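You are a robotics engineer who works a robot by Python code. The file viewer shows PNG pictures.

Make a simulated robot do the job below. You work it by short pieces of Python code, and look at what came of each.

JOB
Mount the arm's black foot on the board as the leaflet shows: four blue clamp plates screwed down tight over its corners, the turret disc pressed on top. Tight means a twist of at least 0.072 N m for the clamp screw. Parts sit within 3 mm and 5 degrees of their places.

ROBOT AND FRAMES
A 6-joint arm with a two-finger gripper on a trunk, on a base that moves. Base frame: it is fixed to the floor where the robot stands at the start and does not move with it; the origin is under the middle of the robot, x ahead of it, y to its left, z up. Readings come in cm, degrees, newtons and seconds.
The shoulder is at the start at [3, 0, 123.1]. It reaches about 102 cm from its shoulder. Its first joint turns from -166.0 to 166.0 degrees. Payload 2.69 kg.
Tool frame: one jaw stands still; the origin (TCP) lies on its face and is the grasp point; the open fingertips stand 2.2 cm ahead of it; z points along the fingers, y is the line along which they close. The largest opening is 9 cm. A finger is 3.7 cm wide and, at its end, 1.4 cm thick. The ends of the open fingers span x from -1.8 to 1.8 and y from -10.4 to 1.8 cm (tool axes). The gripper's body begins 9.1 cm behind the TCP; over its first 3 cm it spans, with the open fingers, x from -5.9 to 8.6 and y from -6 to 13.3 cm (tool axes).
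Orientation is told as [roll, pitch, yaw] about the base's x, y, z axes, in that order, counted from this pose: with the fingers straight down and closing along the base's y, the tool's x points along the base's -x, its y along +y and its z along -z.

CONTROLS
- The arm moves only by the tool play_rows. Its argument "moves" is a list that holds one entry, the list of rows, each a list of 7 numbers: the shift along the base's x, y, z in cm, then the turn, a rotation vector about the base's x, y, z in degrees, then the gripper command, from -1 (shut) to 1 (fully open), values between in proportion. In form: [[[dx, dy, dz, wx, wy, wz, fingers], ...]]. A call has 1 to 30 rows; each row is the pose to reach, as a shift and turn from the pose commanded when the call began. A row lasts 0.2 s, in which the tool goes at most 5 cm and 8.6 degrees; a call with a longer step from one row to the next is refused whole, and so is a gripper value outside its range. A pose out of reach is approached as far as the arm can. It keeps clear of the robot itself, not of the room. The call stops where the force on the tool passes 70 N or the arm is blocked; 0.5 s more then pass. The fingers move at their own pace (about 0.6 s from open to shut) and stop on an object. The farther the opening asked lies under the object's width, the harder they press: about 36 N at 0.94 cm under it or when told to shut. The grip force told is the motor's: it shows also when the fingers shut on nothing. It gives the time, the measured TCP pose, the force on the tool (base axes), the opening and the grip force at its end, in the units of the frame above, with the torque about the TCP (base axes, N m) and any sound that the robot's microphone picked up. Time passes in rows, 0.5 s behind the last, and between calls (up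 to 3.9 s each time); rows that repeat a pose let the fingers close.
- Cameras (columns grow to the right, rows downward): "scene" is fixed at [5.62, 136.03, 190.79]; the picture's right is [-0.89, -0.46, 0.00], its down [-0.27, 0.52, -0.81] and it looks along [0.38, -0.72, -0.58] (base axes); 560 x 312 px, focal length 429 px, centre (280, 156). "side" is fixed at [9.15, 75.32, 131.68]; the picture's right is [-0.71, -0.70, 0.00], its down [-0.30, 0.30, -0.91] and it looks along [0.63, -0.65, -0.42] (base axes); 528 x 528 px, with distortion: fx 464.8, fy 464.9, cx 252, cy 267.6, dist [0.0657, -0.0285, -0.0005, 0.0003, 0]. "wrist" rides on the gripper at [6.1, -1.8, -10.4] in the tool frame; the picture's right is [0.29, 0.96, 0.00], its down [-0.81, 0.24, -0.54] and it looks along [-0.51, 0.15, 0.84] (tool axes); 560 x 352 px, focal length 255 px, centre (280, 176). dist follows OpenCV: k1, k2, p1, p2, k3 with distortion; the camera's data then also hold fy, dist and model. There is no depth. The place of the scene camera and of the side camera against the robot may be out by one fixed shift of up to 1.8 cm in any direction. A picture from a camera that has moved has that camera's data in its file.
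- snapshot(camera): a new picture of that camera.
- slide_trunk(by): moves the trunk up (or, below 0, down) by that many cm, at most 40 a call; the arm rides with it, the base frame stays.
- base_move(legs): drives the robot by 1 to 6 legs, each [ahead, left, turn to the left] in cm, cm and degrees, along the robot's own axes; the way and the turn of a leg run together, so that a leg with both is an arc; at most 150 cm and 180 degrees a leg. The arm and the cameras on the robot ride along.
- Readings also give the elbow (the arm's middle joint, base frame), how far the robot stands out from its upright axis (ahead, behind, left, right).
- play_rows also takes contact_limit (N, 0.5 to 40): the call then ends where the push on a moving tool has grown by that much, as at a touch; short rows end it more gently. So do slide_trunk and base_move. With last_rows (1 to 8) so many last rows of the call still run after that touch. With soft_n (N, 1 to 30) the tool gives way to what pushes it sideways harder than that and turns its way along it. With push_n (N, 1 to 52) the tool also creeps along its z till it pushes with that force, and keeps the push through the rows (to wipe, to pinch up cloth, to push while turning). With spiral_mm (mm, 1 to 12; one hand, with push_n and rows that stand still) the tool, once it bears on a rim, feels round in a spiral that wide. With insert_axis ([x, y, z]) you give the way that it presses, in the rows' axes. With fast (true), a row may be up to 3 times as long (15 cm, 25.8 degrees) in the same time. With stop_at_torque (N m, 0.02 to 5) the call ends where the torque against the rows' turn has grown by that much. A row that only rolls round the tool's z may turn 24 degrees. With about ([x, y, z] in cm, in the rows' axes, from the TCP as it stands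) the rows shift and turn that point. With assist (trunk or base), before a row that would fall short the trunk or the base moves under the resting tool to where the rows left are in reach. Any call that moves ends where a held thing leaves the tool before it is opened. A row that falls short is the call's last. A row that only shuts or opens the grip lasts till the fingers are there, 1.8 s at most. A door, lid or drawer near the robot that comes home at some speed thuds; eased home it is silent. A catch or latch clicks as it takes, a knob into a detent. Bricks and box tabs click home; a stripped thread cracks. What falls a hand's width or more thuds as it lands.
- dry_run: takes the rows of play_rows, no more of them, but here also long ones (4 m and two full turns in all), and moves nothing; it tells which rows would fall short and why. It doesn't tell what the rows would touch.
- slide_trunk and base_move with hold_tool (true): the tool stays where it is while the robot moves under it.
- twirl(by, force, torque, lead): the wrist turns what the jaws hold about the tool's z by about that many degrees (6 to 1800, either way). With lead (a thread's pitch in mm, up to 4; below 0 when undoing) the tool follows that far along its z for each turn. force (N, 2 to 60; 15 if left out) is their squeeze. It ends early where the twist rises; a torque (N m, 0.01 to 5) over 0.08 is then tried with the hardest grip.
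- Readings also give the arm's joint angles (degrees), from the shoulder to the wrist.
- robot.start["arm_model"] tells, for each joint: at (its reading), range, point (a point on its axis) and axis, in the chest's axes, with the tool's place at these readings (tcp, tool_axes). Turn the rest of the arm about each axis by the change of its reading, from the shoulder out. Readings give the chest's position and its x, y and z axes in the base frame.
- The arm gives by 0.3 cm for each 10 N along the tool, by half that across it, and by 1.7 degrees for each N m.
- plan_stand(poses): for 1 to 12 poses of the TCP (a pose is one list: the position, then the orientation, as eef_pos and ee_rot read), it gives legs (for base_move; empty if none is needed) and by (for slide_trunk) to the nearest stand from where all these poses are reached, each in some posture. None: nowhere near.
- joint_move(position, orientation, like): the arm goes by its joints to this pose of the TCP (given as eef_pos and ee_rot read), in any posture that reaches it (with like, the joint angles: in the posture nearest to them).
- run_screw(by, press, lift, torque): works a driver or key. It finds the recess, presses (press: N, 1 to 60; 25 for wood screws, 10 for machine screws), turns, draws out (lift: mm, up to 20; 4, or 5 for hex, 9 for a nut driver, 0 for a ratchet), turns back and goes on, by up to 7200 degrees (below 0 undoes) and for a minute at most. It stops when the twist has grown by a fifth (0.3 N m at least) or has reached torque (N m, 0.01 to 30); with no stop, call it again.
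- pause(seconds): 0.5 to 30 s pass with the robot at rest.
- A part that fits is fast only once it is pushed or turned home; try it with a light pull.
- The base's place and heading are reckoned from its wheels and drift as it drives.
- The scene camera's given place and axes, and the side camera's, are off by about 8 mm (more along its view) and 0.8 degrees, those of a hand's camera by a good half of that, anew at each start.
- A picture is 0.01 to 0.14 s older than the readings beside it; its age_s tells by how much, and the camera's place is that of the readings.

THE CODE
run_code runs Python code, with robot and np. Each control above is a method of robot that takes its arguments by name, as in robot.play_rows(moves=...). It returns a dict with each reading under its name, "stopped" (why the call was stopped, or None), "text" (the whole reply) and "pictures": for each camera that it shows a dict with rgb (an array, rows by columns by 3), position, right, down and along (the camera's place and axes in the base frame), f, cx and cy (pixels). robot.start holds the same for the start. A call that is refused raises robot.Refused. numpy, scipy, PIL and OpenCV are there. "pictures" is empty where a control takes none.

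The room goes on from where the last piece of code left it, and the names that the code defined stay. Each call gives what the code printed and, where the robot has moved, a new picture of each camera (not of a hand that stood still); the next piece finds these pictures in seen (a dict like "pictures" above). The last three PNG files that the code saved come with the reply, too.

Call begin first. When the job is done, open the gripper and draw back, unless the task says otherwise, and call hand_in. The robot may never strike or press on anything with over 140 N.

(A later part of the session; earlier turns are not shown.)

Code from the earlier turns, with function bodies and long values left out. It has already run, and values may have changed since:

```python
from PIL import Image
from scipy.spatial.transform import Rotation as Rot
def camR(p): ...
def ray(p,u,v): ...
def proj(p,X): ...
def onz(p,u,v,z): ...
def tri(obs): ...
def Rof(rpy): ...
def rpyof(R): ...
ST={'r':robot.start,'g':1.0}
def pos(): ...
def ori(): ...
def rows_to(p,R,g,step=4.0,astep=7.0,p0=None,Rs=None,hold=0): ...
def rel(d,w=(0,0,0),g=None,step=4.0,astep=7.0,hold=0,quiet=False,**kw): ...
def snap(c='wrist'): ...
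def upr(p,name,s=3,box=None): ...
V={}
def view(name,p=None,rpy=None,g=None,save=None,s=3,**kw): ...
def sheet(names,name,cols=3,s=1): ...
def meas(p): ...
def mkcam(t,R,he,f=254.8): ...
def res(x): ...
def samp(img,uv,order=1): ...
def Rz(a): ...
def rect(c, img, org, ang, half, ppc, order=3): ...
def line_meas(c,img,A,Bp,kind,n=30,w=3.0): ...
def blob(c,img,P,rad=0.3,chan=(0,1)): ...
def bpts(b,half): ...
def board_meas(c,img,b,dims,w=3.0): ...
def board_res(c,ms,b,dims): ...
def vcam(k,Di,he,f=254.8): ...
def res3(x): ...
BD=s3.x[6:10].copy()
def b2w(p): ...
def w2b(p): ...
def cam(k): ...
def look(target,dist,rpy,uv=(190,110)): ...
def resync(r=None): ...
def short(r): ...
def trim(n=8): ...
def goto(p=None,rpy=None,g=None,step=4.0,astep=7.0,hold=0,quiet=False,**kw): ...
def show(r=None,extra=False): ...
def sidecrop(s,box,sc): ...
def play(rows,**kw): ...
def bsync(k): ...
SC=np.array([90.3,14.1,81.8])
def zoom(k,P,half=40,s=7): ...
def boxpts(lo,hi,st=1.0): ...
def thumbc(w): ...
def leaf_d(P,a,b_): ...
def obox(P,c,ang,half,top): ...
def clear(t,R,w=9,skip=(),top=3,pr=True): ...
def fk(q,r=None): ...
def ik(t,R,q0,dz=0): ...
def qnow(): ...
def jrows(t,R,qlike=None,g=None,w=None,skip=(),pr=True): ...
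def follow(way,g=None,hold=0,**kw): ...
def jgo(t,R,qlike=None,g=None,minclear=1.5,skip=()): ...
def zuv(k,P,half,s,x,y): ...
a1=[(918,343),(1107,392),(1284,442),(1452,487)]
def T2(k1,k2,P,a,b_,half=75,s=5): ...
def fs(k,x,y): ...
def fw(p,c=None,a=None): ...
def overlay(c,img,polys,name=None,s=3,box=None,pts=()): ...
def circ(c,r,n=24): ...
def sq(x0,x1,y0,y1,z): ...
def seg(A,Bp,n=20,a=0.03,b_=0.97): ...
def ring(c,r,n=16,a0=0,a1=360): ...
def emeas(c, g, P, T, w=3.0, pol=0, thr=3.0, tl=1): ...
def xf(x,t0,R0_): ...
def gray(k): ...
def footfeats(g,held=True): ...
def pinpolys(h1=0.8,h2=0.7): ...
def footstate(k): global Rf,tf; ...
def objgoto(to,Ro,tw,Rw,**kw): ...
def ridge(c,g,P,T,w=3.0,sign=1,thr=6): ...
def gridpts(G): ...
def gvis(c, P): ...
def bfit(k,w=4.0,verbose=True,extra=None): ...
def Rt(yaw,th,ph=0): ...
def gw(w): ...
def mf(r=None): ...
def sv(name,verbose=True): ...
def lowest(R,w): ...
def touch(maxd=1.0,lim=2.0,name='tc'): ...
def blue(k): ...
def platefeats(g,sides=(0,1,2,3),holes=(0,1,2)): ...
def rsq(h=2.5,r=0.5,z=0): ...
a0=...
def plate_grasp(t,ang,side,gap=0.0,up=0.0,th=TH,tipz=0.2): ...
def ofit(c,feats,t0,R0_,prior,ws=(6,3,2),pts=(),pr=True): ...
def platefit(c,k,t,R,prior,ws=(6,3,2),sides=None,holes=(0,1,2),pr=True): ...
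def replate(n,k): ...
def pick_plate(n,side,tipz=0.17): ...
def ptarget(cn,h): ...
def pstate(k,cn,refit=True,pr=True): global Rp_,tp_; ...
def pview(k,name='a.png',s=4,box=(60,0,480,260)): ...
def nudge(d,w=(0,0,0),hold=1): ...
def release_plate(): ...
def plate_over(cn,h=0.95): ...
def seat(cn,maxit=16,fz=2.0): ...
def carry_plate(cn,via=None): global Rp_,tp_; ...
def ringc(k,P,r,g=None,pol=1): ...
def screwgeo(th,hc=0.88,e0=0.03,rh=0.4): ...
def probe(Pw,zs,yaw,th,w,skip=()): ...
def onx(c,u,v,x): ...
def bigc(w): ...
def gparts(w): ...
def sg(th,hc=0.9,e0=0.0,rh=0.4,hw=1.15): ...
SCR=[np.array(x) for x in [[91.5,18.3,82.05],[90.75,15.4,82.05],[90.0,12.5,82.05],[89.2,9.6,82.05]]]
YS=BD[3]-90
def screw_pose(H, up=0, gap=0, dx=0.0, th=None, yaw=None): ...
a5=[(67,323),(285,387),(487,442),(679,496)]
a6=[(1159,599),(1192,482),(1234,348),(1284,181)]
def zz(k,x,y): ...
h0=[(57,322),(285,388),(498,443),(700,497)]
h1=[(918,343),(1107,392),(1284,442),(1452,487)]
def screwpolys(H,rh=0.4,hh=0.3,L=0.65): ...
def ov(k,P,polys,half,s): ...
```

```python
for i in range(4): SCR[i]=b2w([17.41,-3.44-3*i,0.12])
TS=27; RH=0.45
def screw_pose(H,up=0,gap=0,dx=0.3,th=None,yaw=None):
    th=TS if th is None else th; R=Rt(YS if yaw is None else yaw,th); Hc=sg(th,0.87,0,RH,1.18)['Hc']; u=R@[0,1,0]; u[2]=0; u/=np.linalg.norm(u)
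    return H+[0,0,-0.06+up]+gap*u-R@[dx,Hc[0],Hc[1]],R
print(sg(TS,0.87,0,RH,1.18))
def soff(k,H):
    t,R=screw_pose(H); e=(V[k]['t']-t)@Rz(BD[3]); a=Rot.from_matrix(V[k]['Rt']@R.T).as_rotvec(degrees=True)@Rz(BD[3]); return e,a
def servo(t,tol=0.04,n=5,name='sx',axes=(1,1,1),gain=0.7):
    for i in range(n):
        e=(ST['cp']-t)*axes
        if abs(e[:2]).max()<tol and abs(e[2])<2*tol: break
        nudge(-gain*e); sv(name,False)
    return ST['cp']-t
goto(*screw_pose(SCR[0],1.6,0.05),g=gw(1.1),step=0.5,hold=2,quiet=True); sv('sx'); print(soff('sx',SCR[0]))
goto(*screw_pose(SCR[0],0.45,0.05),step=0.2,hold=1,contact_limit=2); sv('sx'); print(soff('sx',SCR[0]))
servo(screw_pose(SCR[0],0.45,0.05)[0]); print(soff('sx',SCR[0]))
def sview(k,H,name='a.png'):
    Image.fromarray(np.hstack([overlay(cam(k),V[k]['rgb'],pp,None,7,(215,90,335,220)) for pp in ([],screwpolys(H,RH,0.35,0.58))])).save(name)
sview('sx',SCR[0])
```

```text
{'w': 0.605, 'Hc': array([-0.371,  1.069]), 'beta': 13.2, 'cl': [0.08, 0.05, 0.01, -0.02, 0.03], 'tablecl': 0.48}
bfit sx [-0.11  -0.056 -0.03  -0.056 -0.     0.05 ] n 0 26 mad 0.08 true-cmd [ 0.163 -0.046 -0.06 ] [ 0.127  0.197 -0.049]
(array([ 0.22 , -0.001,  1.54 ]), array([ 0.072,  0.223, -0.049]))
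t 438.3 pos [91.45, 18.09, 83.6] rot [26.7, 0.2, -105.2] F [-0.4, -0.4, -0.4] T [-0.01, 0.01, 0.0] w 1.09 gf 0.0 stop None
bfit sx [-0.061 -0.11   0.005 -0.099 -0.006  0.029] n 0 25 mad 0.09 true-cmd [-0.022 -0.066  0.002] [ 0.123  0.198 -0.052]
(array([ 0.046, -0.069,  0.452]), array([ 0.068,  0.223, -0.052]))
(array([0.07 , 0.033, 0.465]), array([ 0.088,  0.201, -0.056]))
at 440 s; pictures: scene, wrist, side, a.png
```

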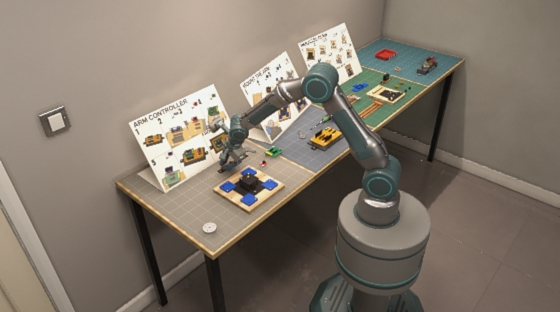

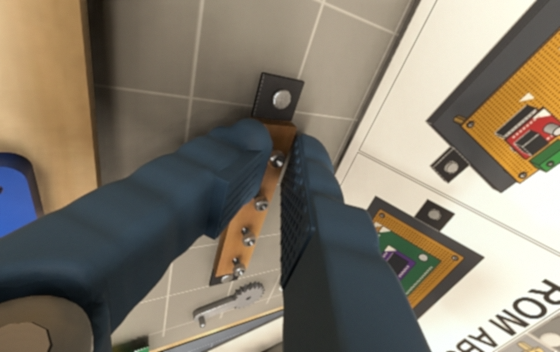

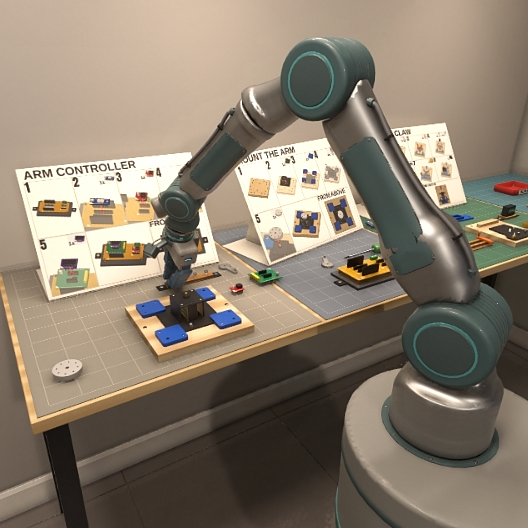

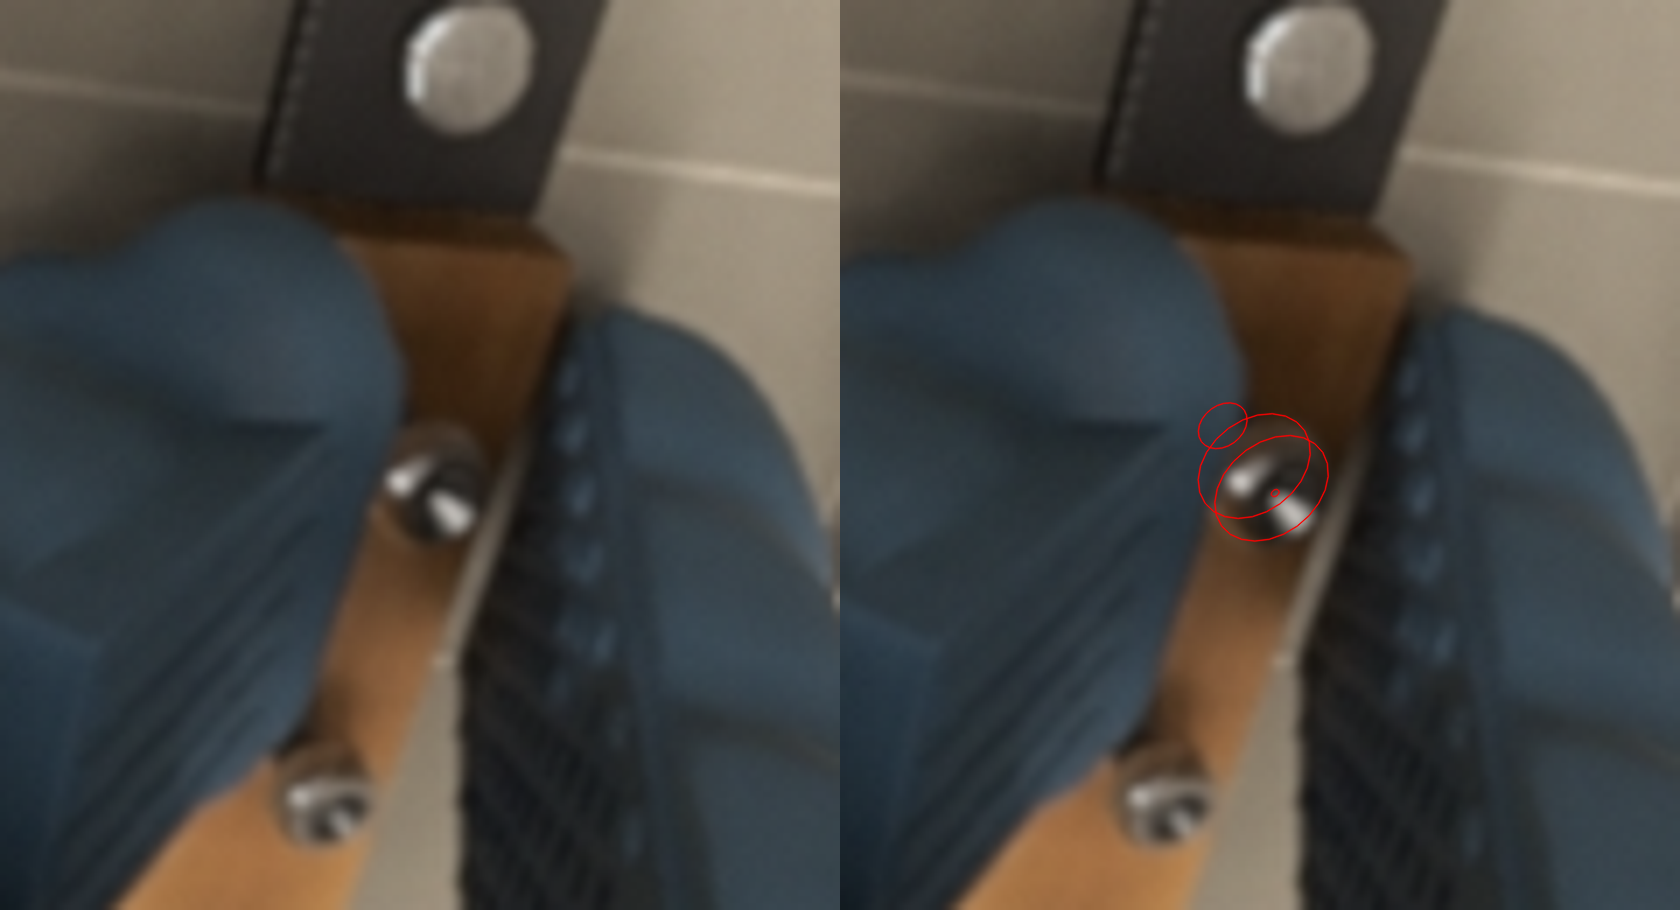

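```python
def fb(): return mf()@Rz(BD[3])
def sink(H,gap=0.05,n=12,fz=0.8):
    for i in range(n):
        e,a=soff('sx',H); d=np.zeros(3); d[0]=-0.5*(e[0]-gap); d[1]=-0.4*e[1]; d[2]=-0.12 if e[2]>0.25 else -0.06
        nudge(Rz(BD[3])@d,hold=3); sv('sx',False); e,a=soff('sx',H); print(e,fb(),ST['r']['grip_width'],ST['r']['ft_torque'])
        if fb()[2]>fz: break
sink(SCR[0]); sview('sx',SCR[0])
```

```text
[0.026 0.065 0.389] [-0.135 -0.15   0.27 ] 1.09 [-0.02, -0.04, 0.02]
[0.04  0.027 0.228] [-0.044 -0.105  0.14 ] 1.09 [0.05, -0.02, -0.01]
[0.049 0.008 0.197] [ 0.213  0.13  -0.18 ] 1.09 [0.0, 0.02, 0.01]
[0.128 0.062 0.163] [ 0.16  -0.247  0.01 ] 1.09 [-0.03, 0.0, -0.03]
[-0.01   0.031  0.104] [-0.121 -0.167 -0.01 ] 1.09 [-0.01, 0.01, -0.02]
[ 0.079 -0.094  0.026] [0.258 0.08  0.16 ] 1.09 [0.0, 0.0, -0.02]
[ 0.007 -0.038 -0.025] [ 0.306 -0.176  0.47 ] 1.07 [-0.02, -0.03, 0.02]
[-0.022 -0.045 -0.053] [-0.857  0.183  1.99 ] 1.07 [0.03, 0.05, 0.01]
at 447 s; pictures: scene, wrist, side, a.png
```

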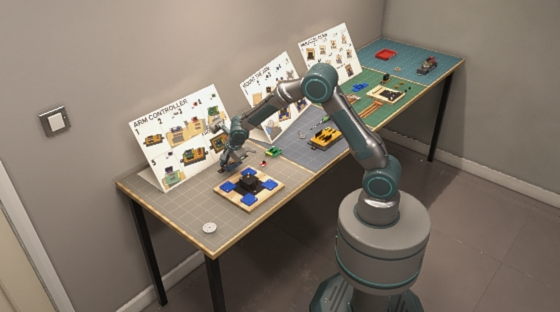

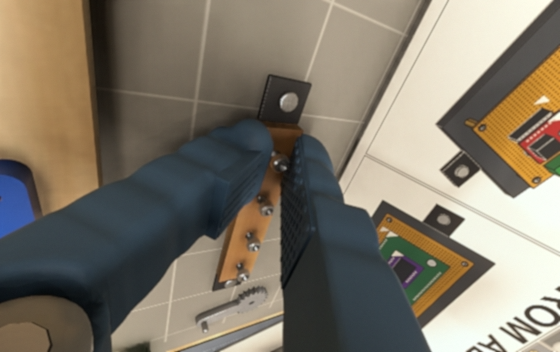

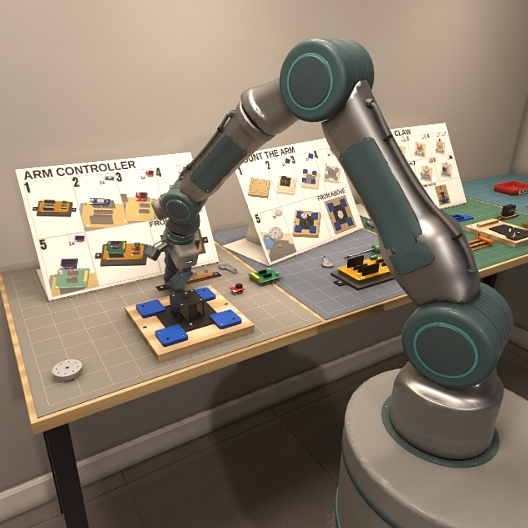

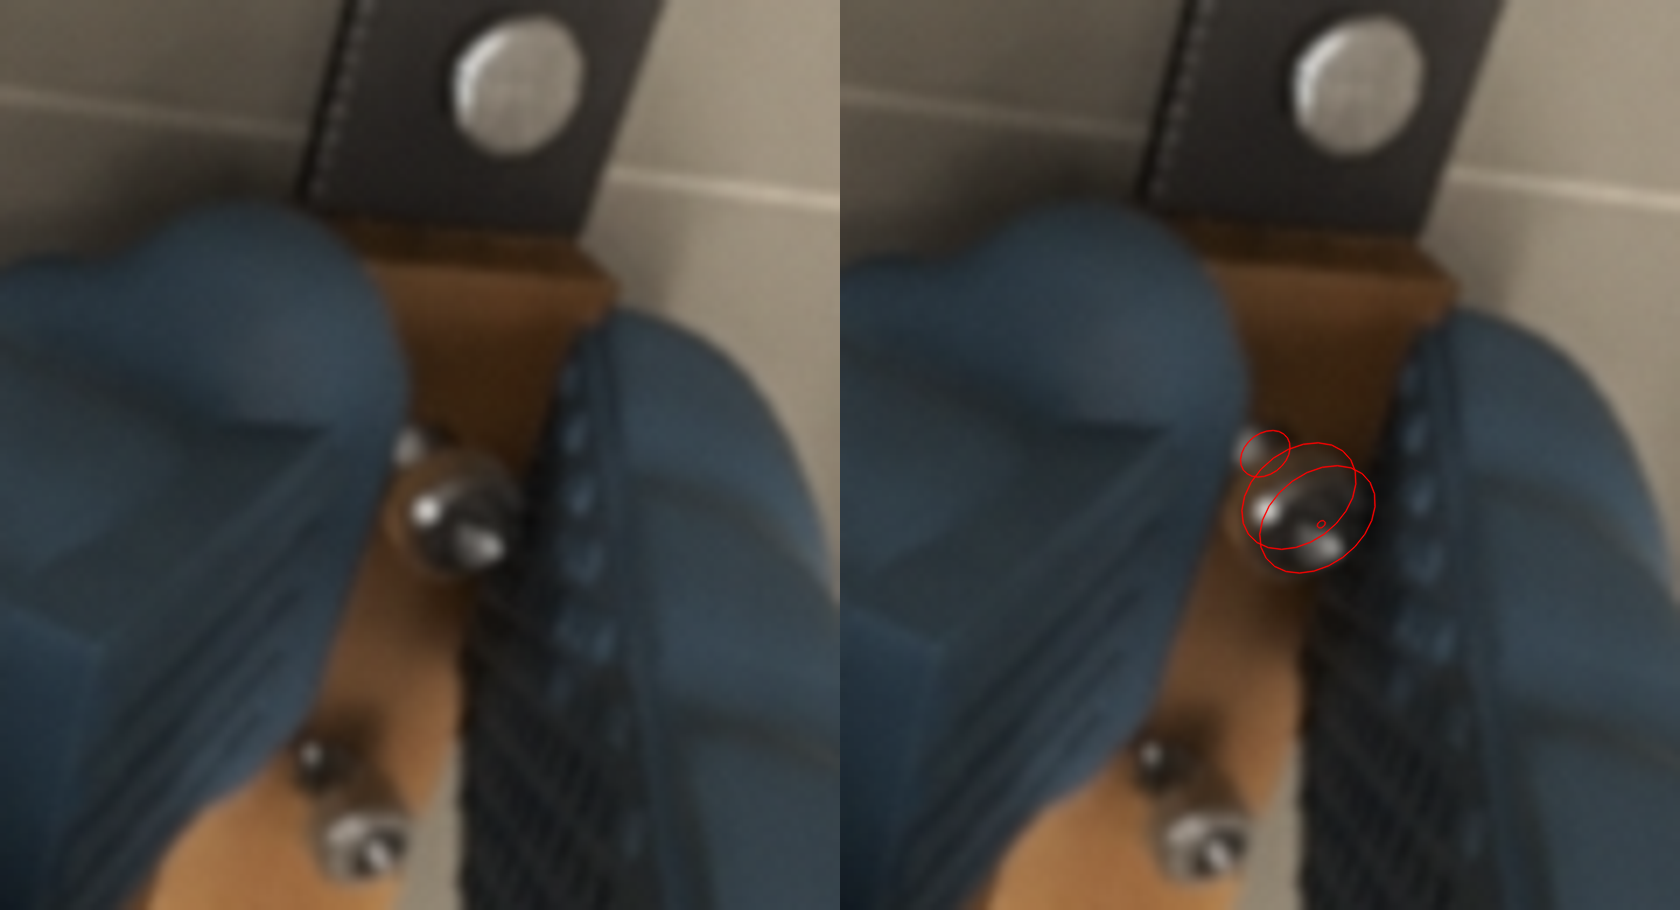

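```python
nudge([0,0,0.1],hold=1); nudge(Rz(BD[3])@[0.14,0.03,0],hold=1); sv('sx',False); print(soff('sx',SCR[0]),fb())
sink(SCR[0],gap=0.13,n=4,fz=0.4); sv('sx1',False)
rel([0,0,0],g=gw(0.55),hold=5); sv('sx2',False); print(soff('sx2',SCR[0]),fb())
def sviews(ks,H,name='a.png',model=False):
    Image.fromarray(np.hstack([overlay(cam(k),V[k]['rgb'],screwpolys(H,RH,0.35,0.58) if model else [],None,7,(245,110,315,220)) for k in ks])).save(name)
sviews(['sx1','sx2'],SCR[0],'a.png'); sviews(['sx1','sx2'],SCR[0],'b.png',True)
```

```text
(array([0.17 , 0.027, 0.034]), array([-0.017, -0.13 , -0.014])) [-1.749 -1.197  2.6  ]
[0.166 0.024 0.031] [-2.89   1.344  3.6  ] 1.07 [0.08, 0.07, -0.01]
t 450.9 pos [91.69, 17.97, 83.24] rot [27.2, 0.2, -105.2] F [2.1, -1.1, 4.2] T [-0.03, 0.0, -0.02] w 0.0 gf 24.5 stop None
   | mean force: [0.11, 0.26, 3.71]
(array([ 0.383, -0.096,  0.031]), array([ 0.147, -0.203, -0.035])) [0.038 0.28  3.71 ]
at 451 s; pictures: scene, wrist, side, a.png, b.png
```

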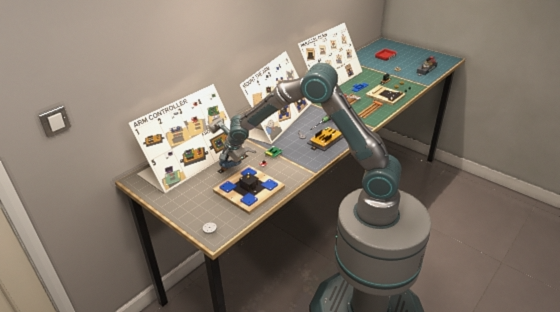

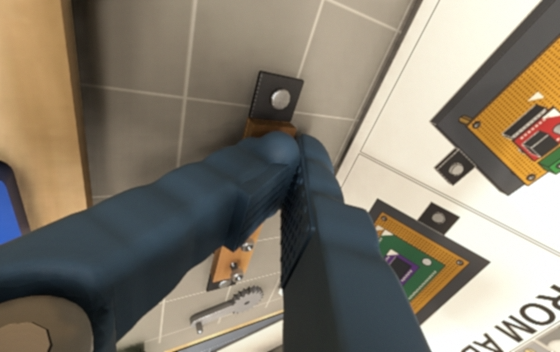

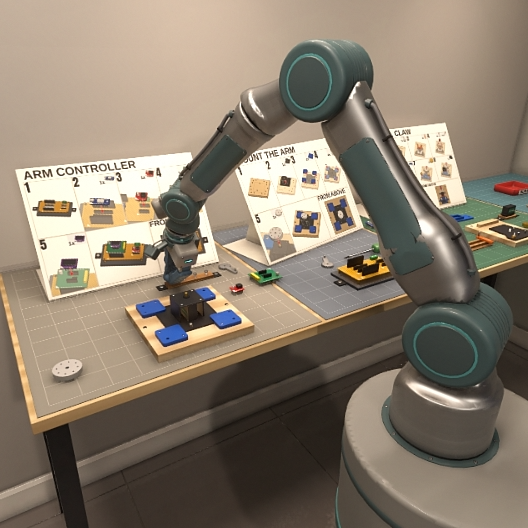

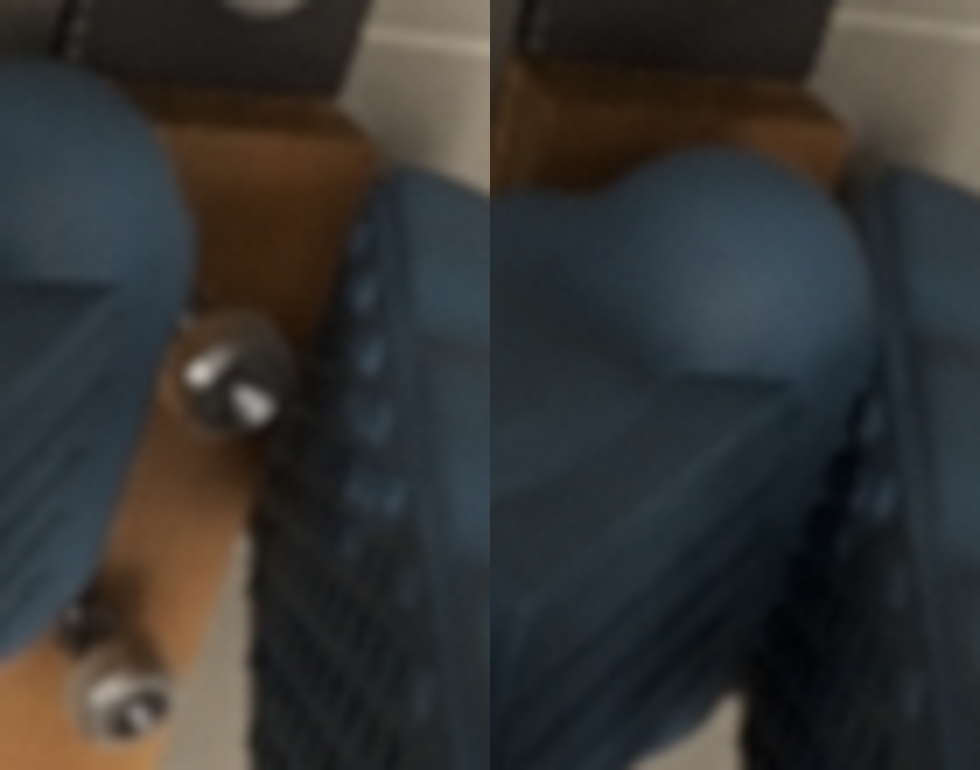

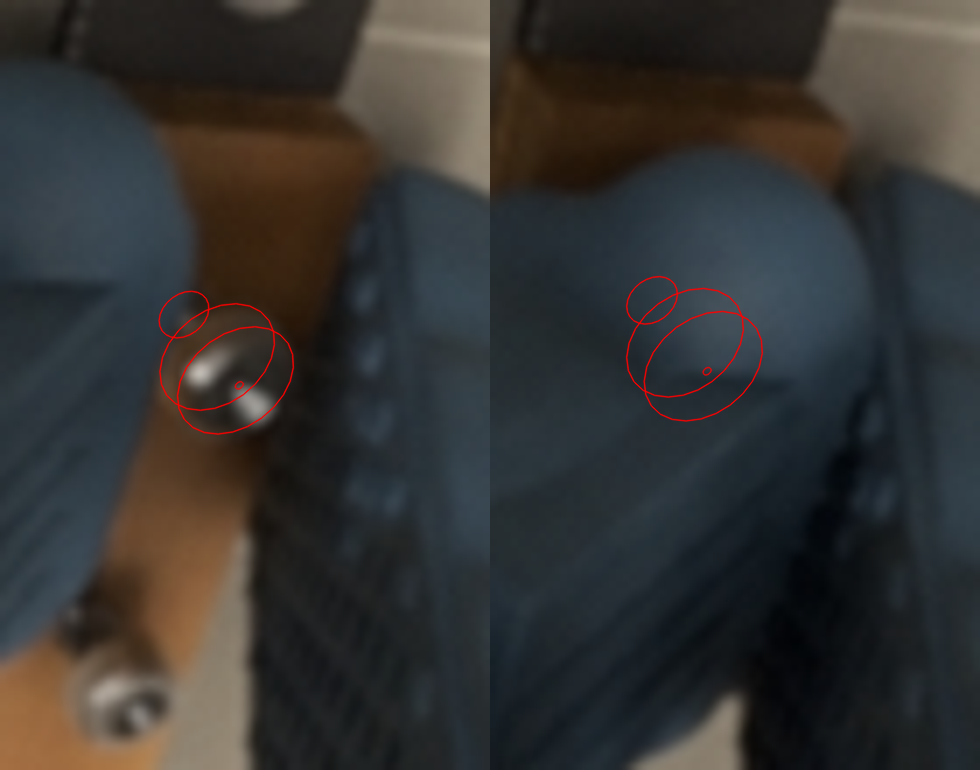

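```python
rel([0,0,0.35],step=0.1,hold=2); sv('sx3',False); print(soff('sx3',SCR[0]),fb())
rel([0,0,0],g=gw(1.1),hold=3); sv('sx4',False); print(soff('sx4',SCR[0]),fb())
sviews(['sx3','sx4'],SCR[0],'a.png')
```

```text
t 452.3 pos [91.74, 18.19, 83.37] rot [27.0, 0.0, -105.2] F [0.6, 0.3, 0.1] T [0.01, -0.01, 0.01] w 0.57 gf 0.0 stop stopped in row 5: the held thing left the tool; the commanded pose is now the measured one
   | stopped in row 5: the held thing left the tool; the commanded pose is now the measured one
(array([0.208, 0.053, 0.246]), array([ 0.013,  0.009, -0.037])) [0.501 0.446 0.1  ]
t 453.5 pos [91.74, 18.17, 83.34] rot [26.9, 0.0, -105.3] F [-0.1, 0.1, 0.1] T [0.0, 0.02, 0.01] w 1.09 gf 0.0 stop None
   | mean force: [-0.2, 0.0, 0.03]
(array([0.22 , 0.033, 0.215]), array([-0.01 ,  0.071, -0.034])) [-0.193 -0.052  0.03 ]
at 454 s; pictures: scene, wrist, side, a.png
```

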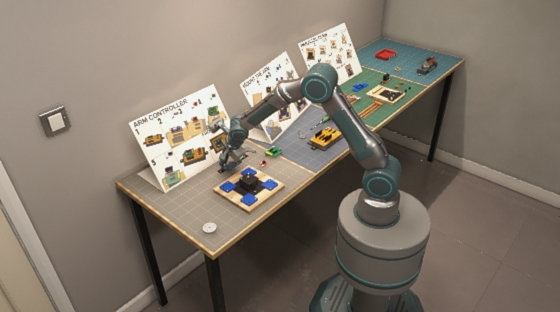

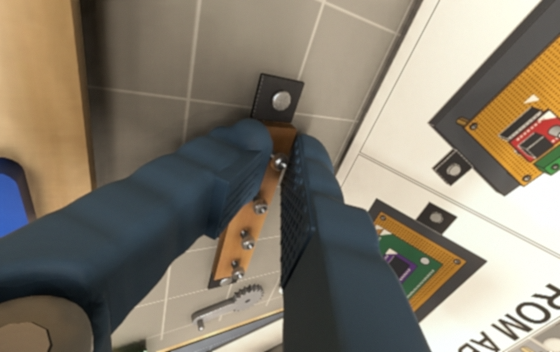

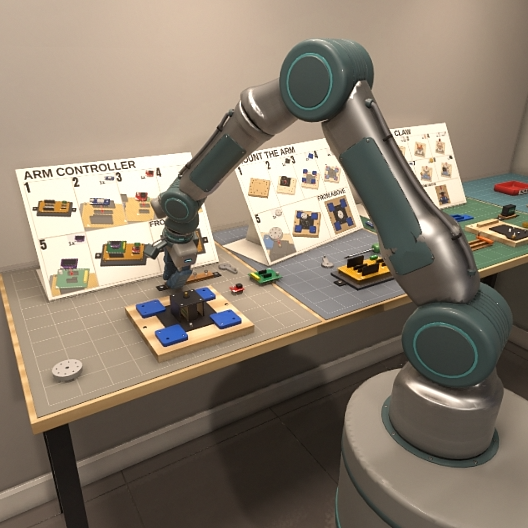

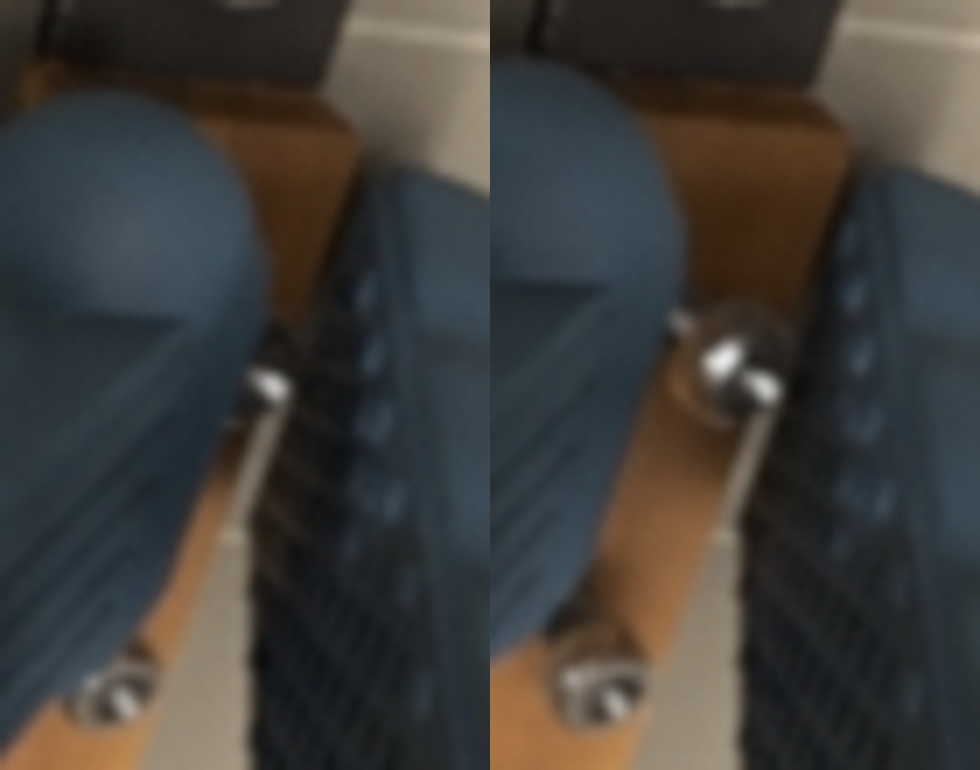

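```python
def goe(H,e_t,n=4,tol=0.03,stopf=1.0):
    for i in range(n):
        e,a=soff('sx',H); d=np.array(e_t)-e
        if abs(d[0])<tol and abs(d[1])<0.08 and abs(d[2])<tol: break
        d=np.clip(d*(0.8 if i==0 else 0.6),-0.15,0.15); nudge(Rz(BD[3])@d,hold=3); sv('sx',False); print(soff('sx',H)[0],fb(),ST['r']['grip_width'])
        if np.linalg.norm(fb())>stopf: break
sv('sx',False)
goe(SCR[0],[0.17,0,0.09]); print('-'); goe(SCR[0],[0.03,0,0.06]); print('-'); goe(SCR[0],[0.04,0,-0.02],stopf=0.6)
sv('sx1',False); sviews(['sx4','sx1'],SCR[0],'a.png',True)
```

```text
[0.086 0.001 0.167] [ 0.059 -0.026  0.2  ] 1.09
[0.207 0.043 0.078] [-0.076 -0.062 -0.04 ] 1.09
[0.204 0.043 0.085] [-0.082 -0.002  0.11 ] 1.09
[ 0.141 -0.049  0.056] [-0.101 -0.048  0.3  ] 1.09
-
[0.08  0.011 0.124] [-0.348  0.331 -0.08 ] 1.09
[0.061 0.015 0.063] [ 0.192 -0.021 -0.28 ] 1.09
[0.058 0.016 0.066] [-0.226 -0.123  0.23 ] 1.09
-
[0.009 0.059 0.005] [0.164 0.314 0.09 ] 1.09
[ 0.005  0.056 -0.006] [-0.048 -0.168  0.03 ] 1.09
[ 0.054 -0.015 -0.004] [-0.995  0.654  0.87 ] 1.09
at 463 s; pictures: scene, wrist, side, a.png
```

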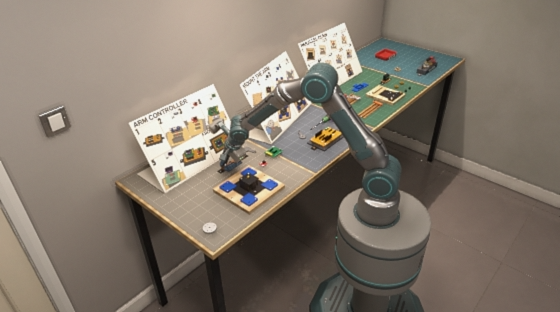

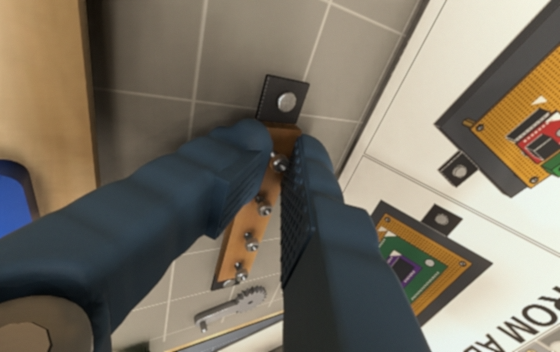

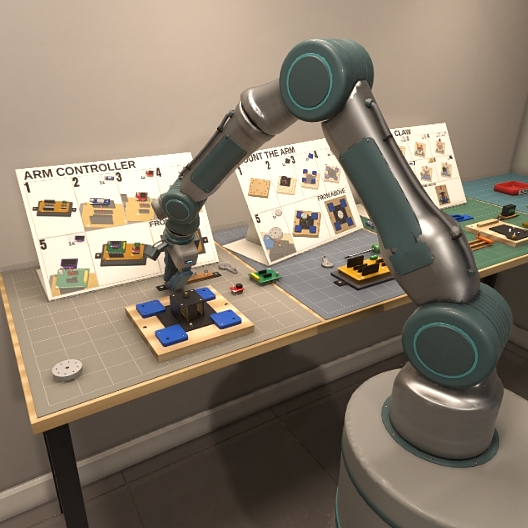

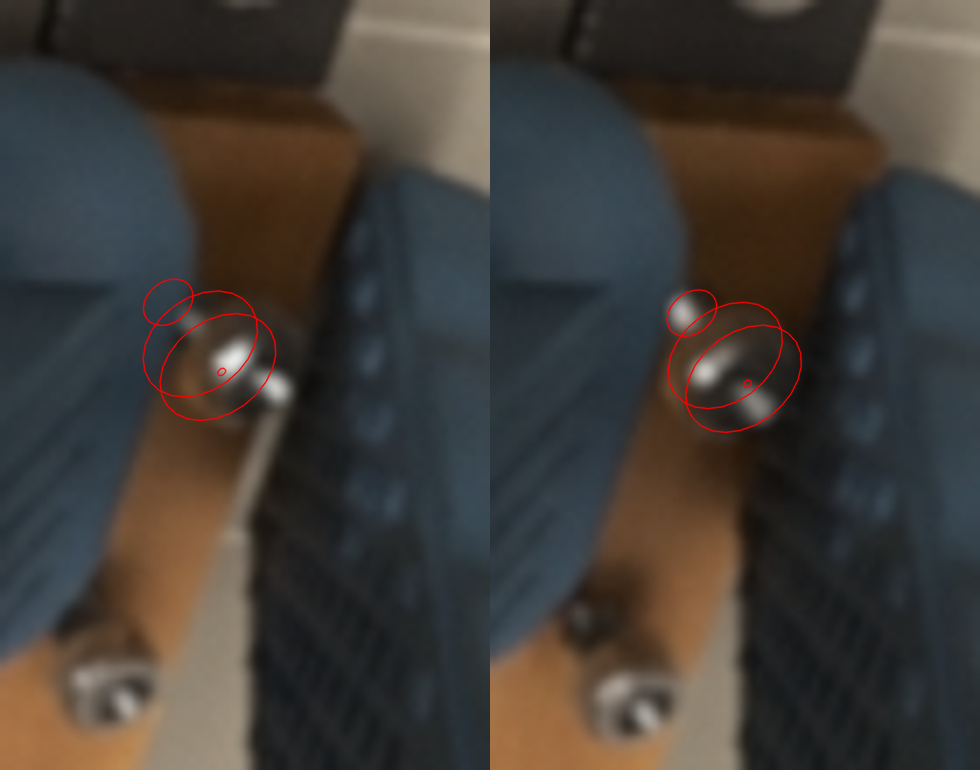

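```python
rel([0,0,0],g=gw(0.65),hold=5); sv('sx2',False); print(soff('sx2',SCR[0]),fb())
sviews(['sx1','sx2'],SCR[0],'a.png')
```

```text
t 464.1 pos [91.53, 18.22, 83.28] rot [26.8, 0.0, -105.3] F [0.1, 0.6, 0.6] T [0.01, -0.03, 0.01] w 0.66 gf 2.8 stop None
   | mean force: [0.32, 0.21, 1.31]
(array([ 0.084, -0.05 ,  0.007]), array([-0.005,  0.162, -0.032])) [0.254 0.286 1.31 ]
at 464 s; pictures: scene, wrist, side, a.png
```

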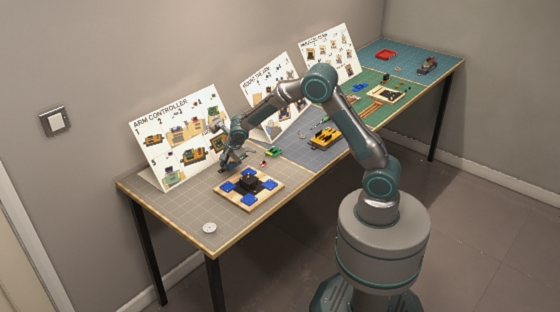

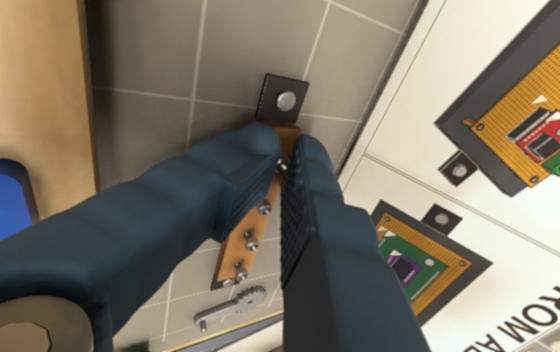

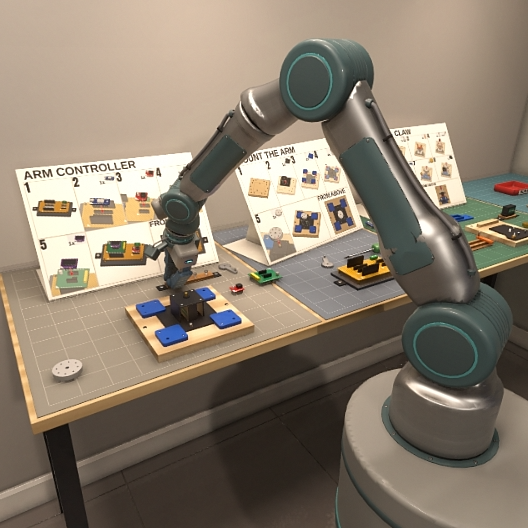

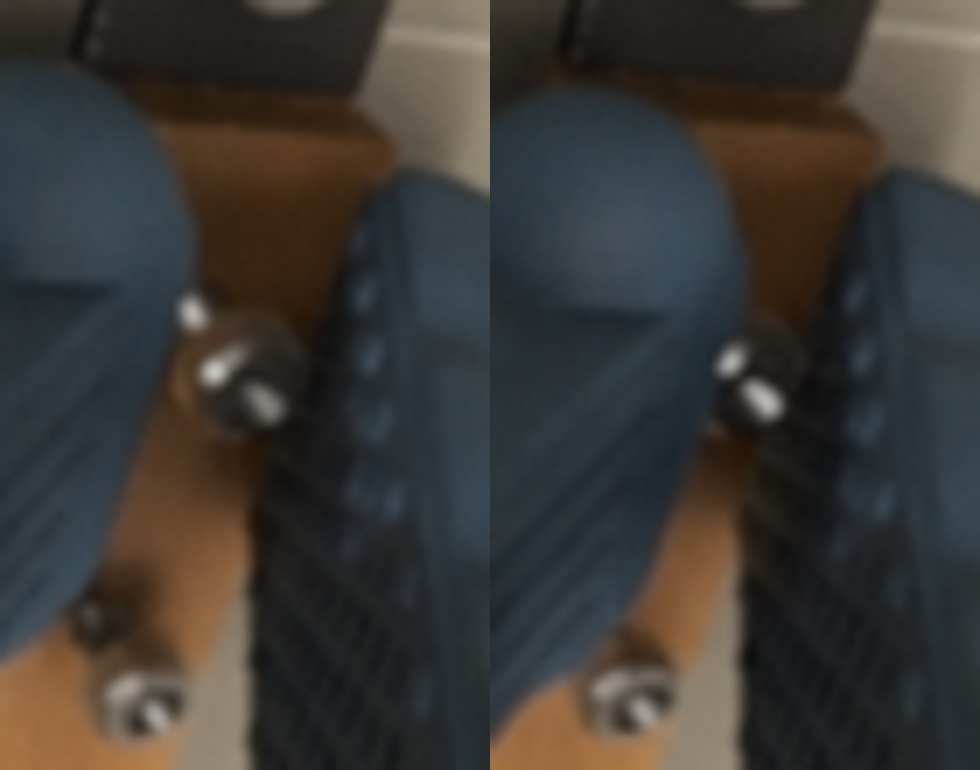

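```python
rel([0,0,0.35],step=0.08,hold=2); sv('sx3',False); print(soff('sx3',SCR[0]),fb())
r=robot.pause(seconds=8); ST['r']=r; show(); sv('sx4',False)
sviews(['sx2','sx3','sx4'],SCR[0],'a.png')
```

```text
t 465.6 pos [91.49, 18.09, 83.59] rot [26.8, 0.0, -105.3] F [0.3, 0.5, -0.1] T [-0.04, 0.02, -0.03] w 0.58 gf 0.0 stop None
   | mean force: [-0.03, 0.17, -0.04]
(array([ 0.049, -0.152,  0.386]), array([-0.028,  0.188, -0.042])) [-0.073  0.156 -0.04 ]
t 473.6 pos [91.49, 18.09, 83.58] rot [26.8, 0.0, -105.3] F [0.3, -0.4, 0.1] T [-0.01, -0.01, 0.01] w 0.58 gf 0.0 stop None
   | mean force: [0.02, -0.04, 0.03]
at 474 s; pictures: scene, wrist, side, a.png
```

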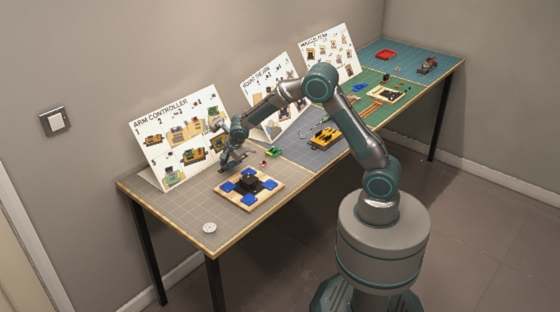

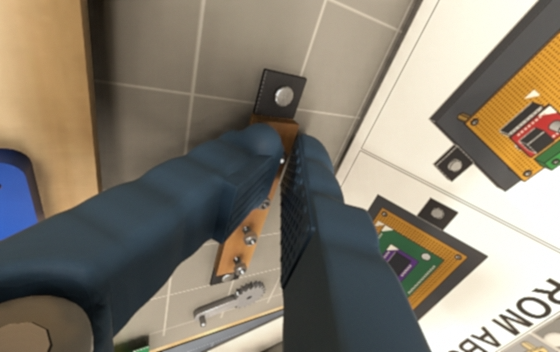

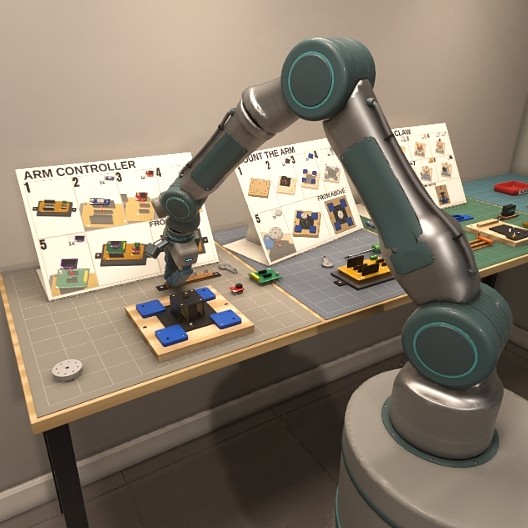

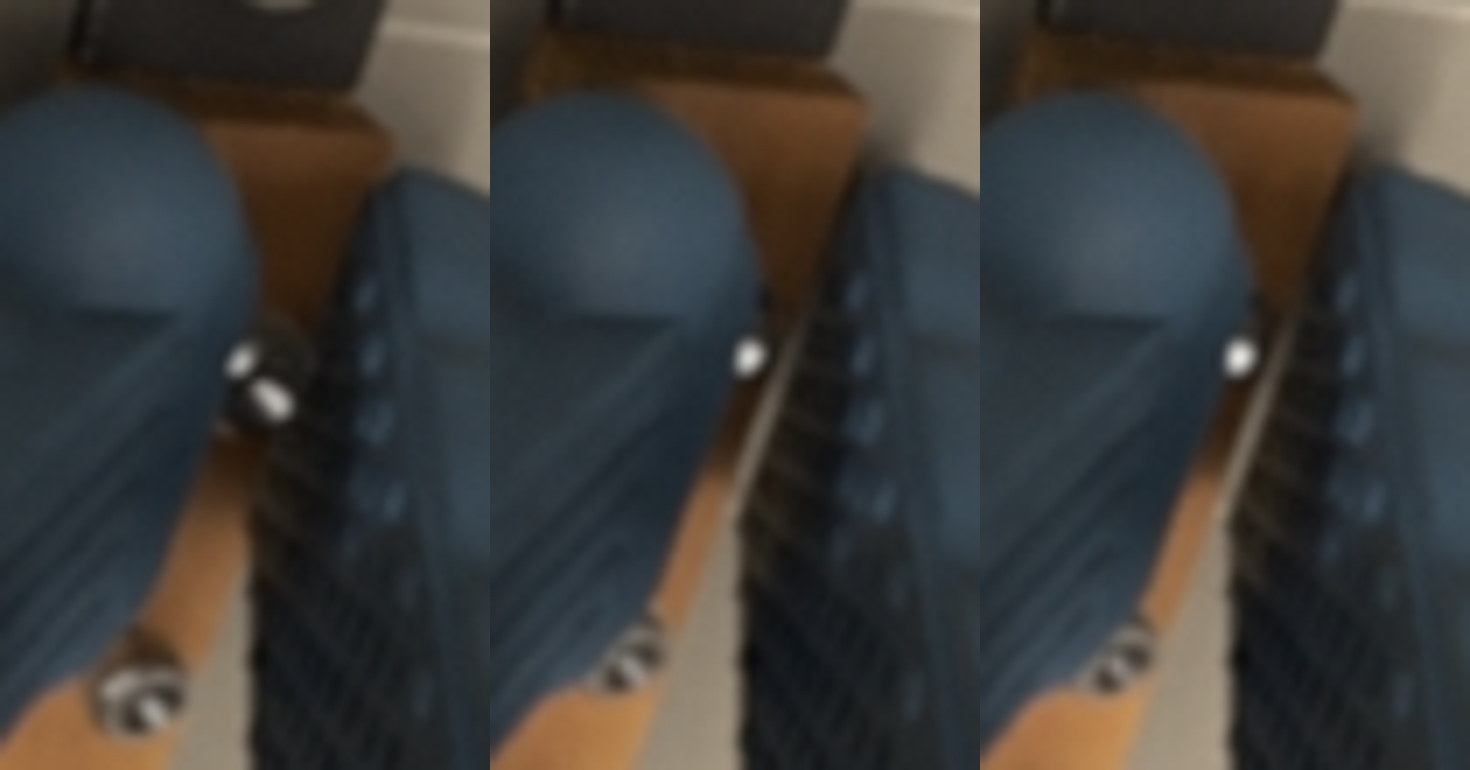

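```python
rel([0,0,0],g=gw(1.0),hold=2,quiet=True); sv('sx',False)
goe(SCR[0],[0.1,0,0.15]); print('-'); goe(SCR[0],[-0.04,0,0.06]); print('-'); goe(SCR[0],[-0.05,0,-0.04],stopf=0.5)
sv('sx1',False)
def rd(tag=''):
    r=robot.pause(seconds=2); ST['r']=r; sv('sx',False); print(tag,soff('sx',SCR[0])[0],fb(),r['grip_width'],r['grip_force'])
rd('open'); rel([0,0,0],g=gw(0.63),hold=3,quiet=True); rd('shut'); sv('sx2',False)
ks=['sx1','sx2']
for i in range(5):
    nudge([0,0,0.05],hold=1); rd('up'); sv('sy%d'%i,False); ks.append('sy%d'%i)
    if ST['r']['grip_force']<0.5: break
sviews(ks[:4],SCR[0],'a.png')
```

```text
[ 0.124 -0.014  0.204] [-0.315  0.246  0.01 ] 0.98
[ 0.132 -0.037  0.169] [ 0.084  0.074 -0.06 ] 0.98
[0.069 0.024 0.142] [ 0.031  0.267 -0.15 ] 0.98
[0.072 0.019 0.138] [-0.028 -0.318  0.03 ] 0.98
-
[ 0.004 -0.068  0.11 ] [-0.181  0.324 -0.06 ] 0.98
[-0.056 -0.005  0.078] [ 0.155 -0.383 -0.08 ] 0.98
-
[ 0.045  0.023 -0.005] [-0.095  0.275 -0.19 ] 0.98
[-0.097  0.012 -0.046] [ 0.187 -0.271  0.11 ] 0.98
[-0.013  0.066  0.019] [ 0.076  0.062 -0.06 ] 0.98
[-0.06   0.006 -0.067] [0.198 0.302 0.84 ] 0.98
open [-0.059  0.005 -0.066] [-0.683 -0.195  1.17 ] 0.98 0.0
shut [-0.028 -0.033 -0.062] [2.321 0.574 1.19 ] 0.61 24.8
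up [-0.027 -0.038 -0.062] [2.134 0.306 1.24 ] 0.61 25.2
up [-0.027 -0.041 -0.06 ] [2.3   0.113 1.39 ] 0.61 24.6
up [-0.107 -0.081  0.024] [0.173 0.088 0.68 ] 0.68 3.8
up [-0.14  -0.055  0.095] [0.287 0.243 0.81 ] 0.65 2.1
up [-0.125 -0.072  0.165] [ 0.319 -0.069 -0.08 ] 0.65 1.8
at 502 s; pictures: scene, wrist, side, a.png
```

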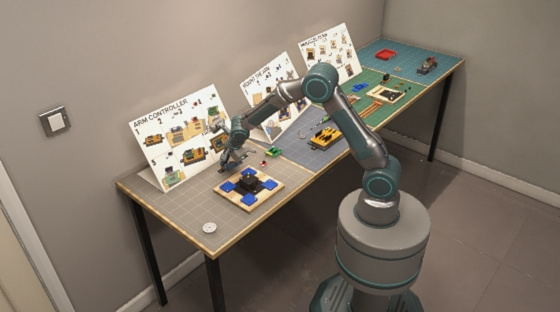

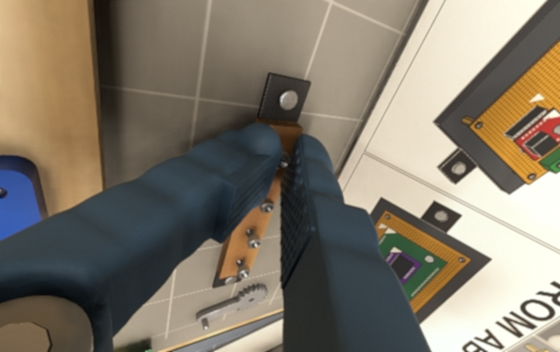

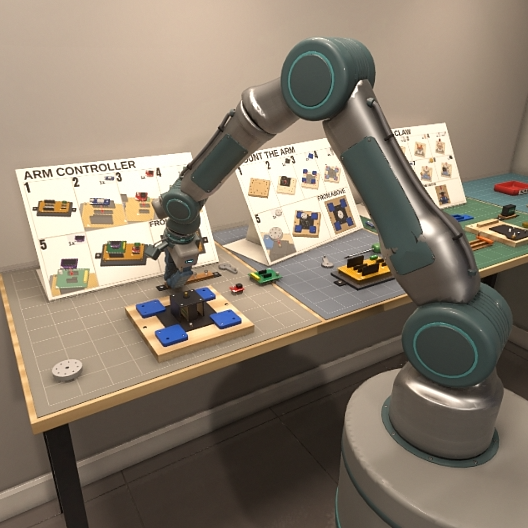

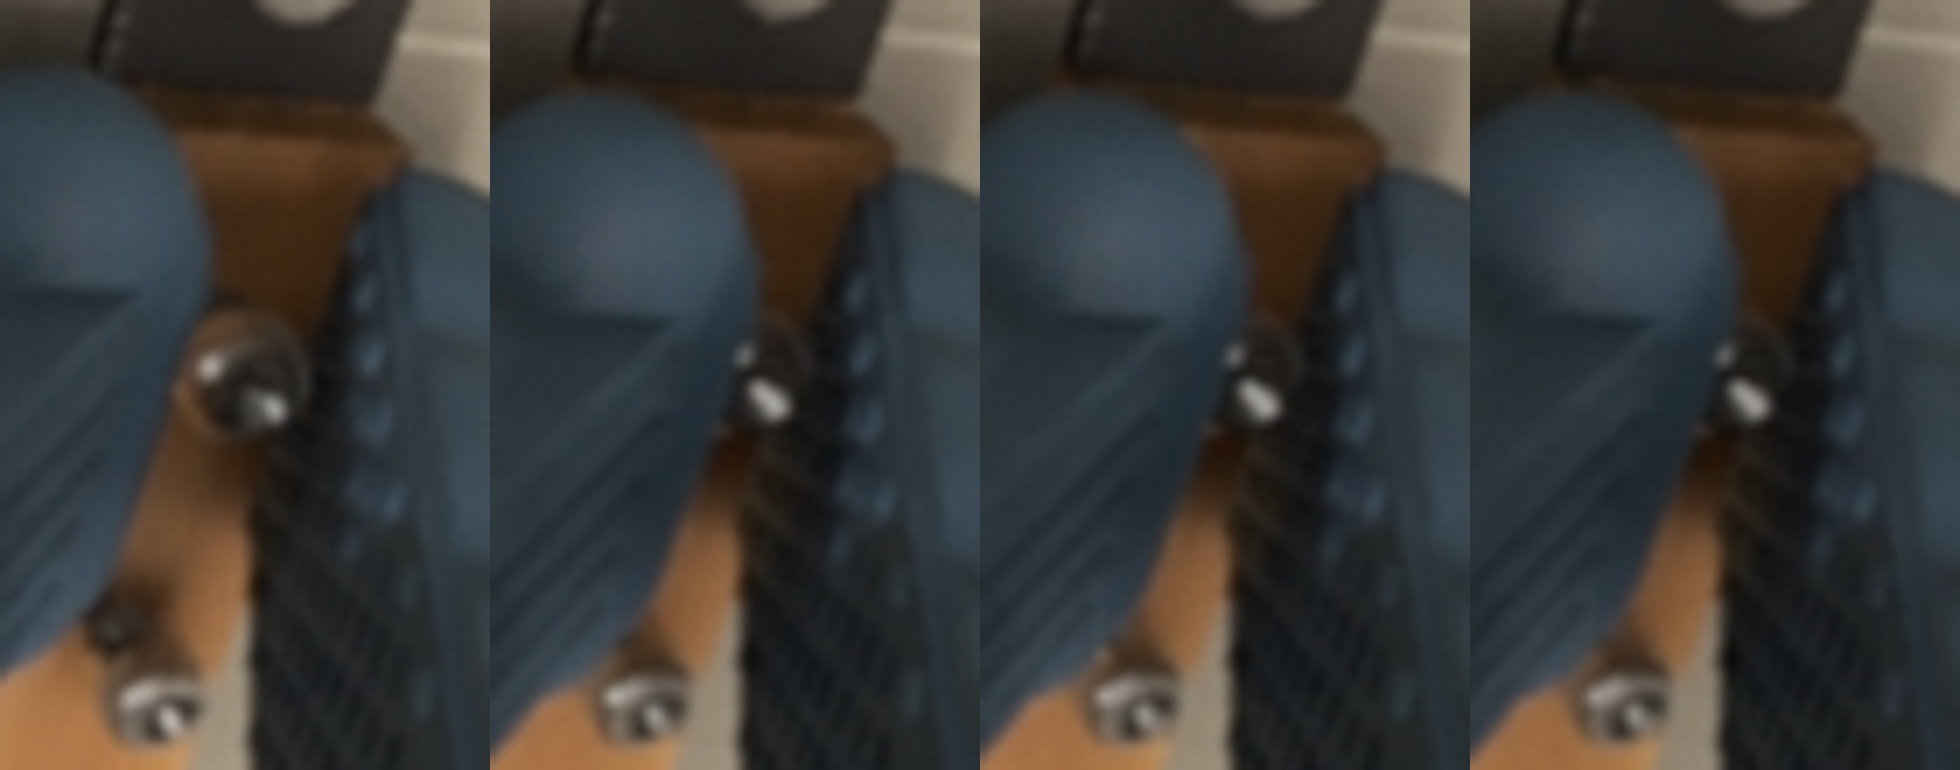

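```python
sviews(['sy1','sy2','sy3','sy4'],SCR[0],'a.png'); sviews(['sy1','sy2','sy3','sy4'],SCR[0],'b.png',True)
```

```text
at 502 s; pictures: a.png, b.png
```

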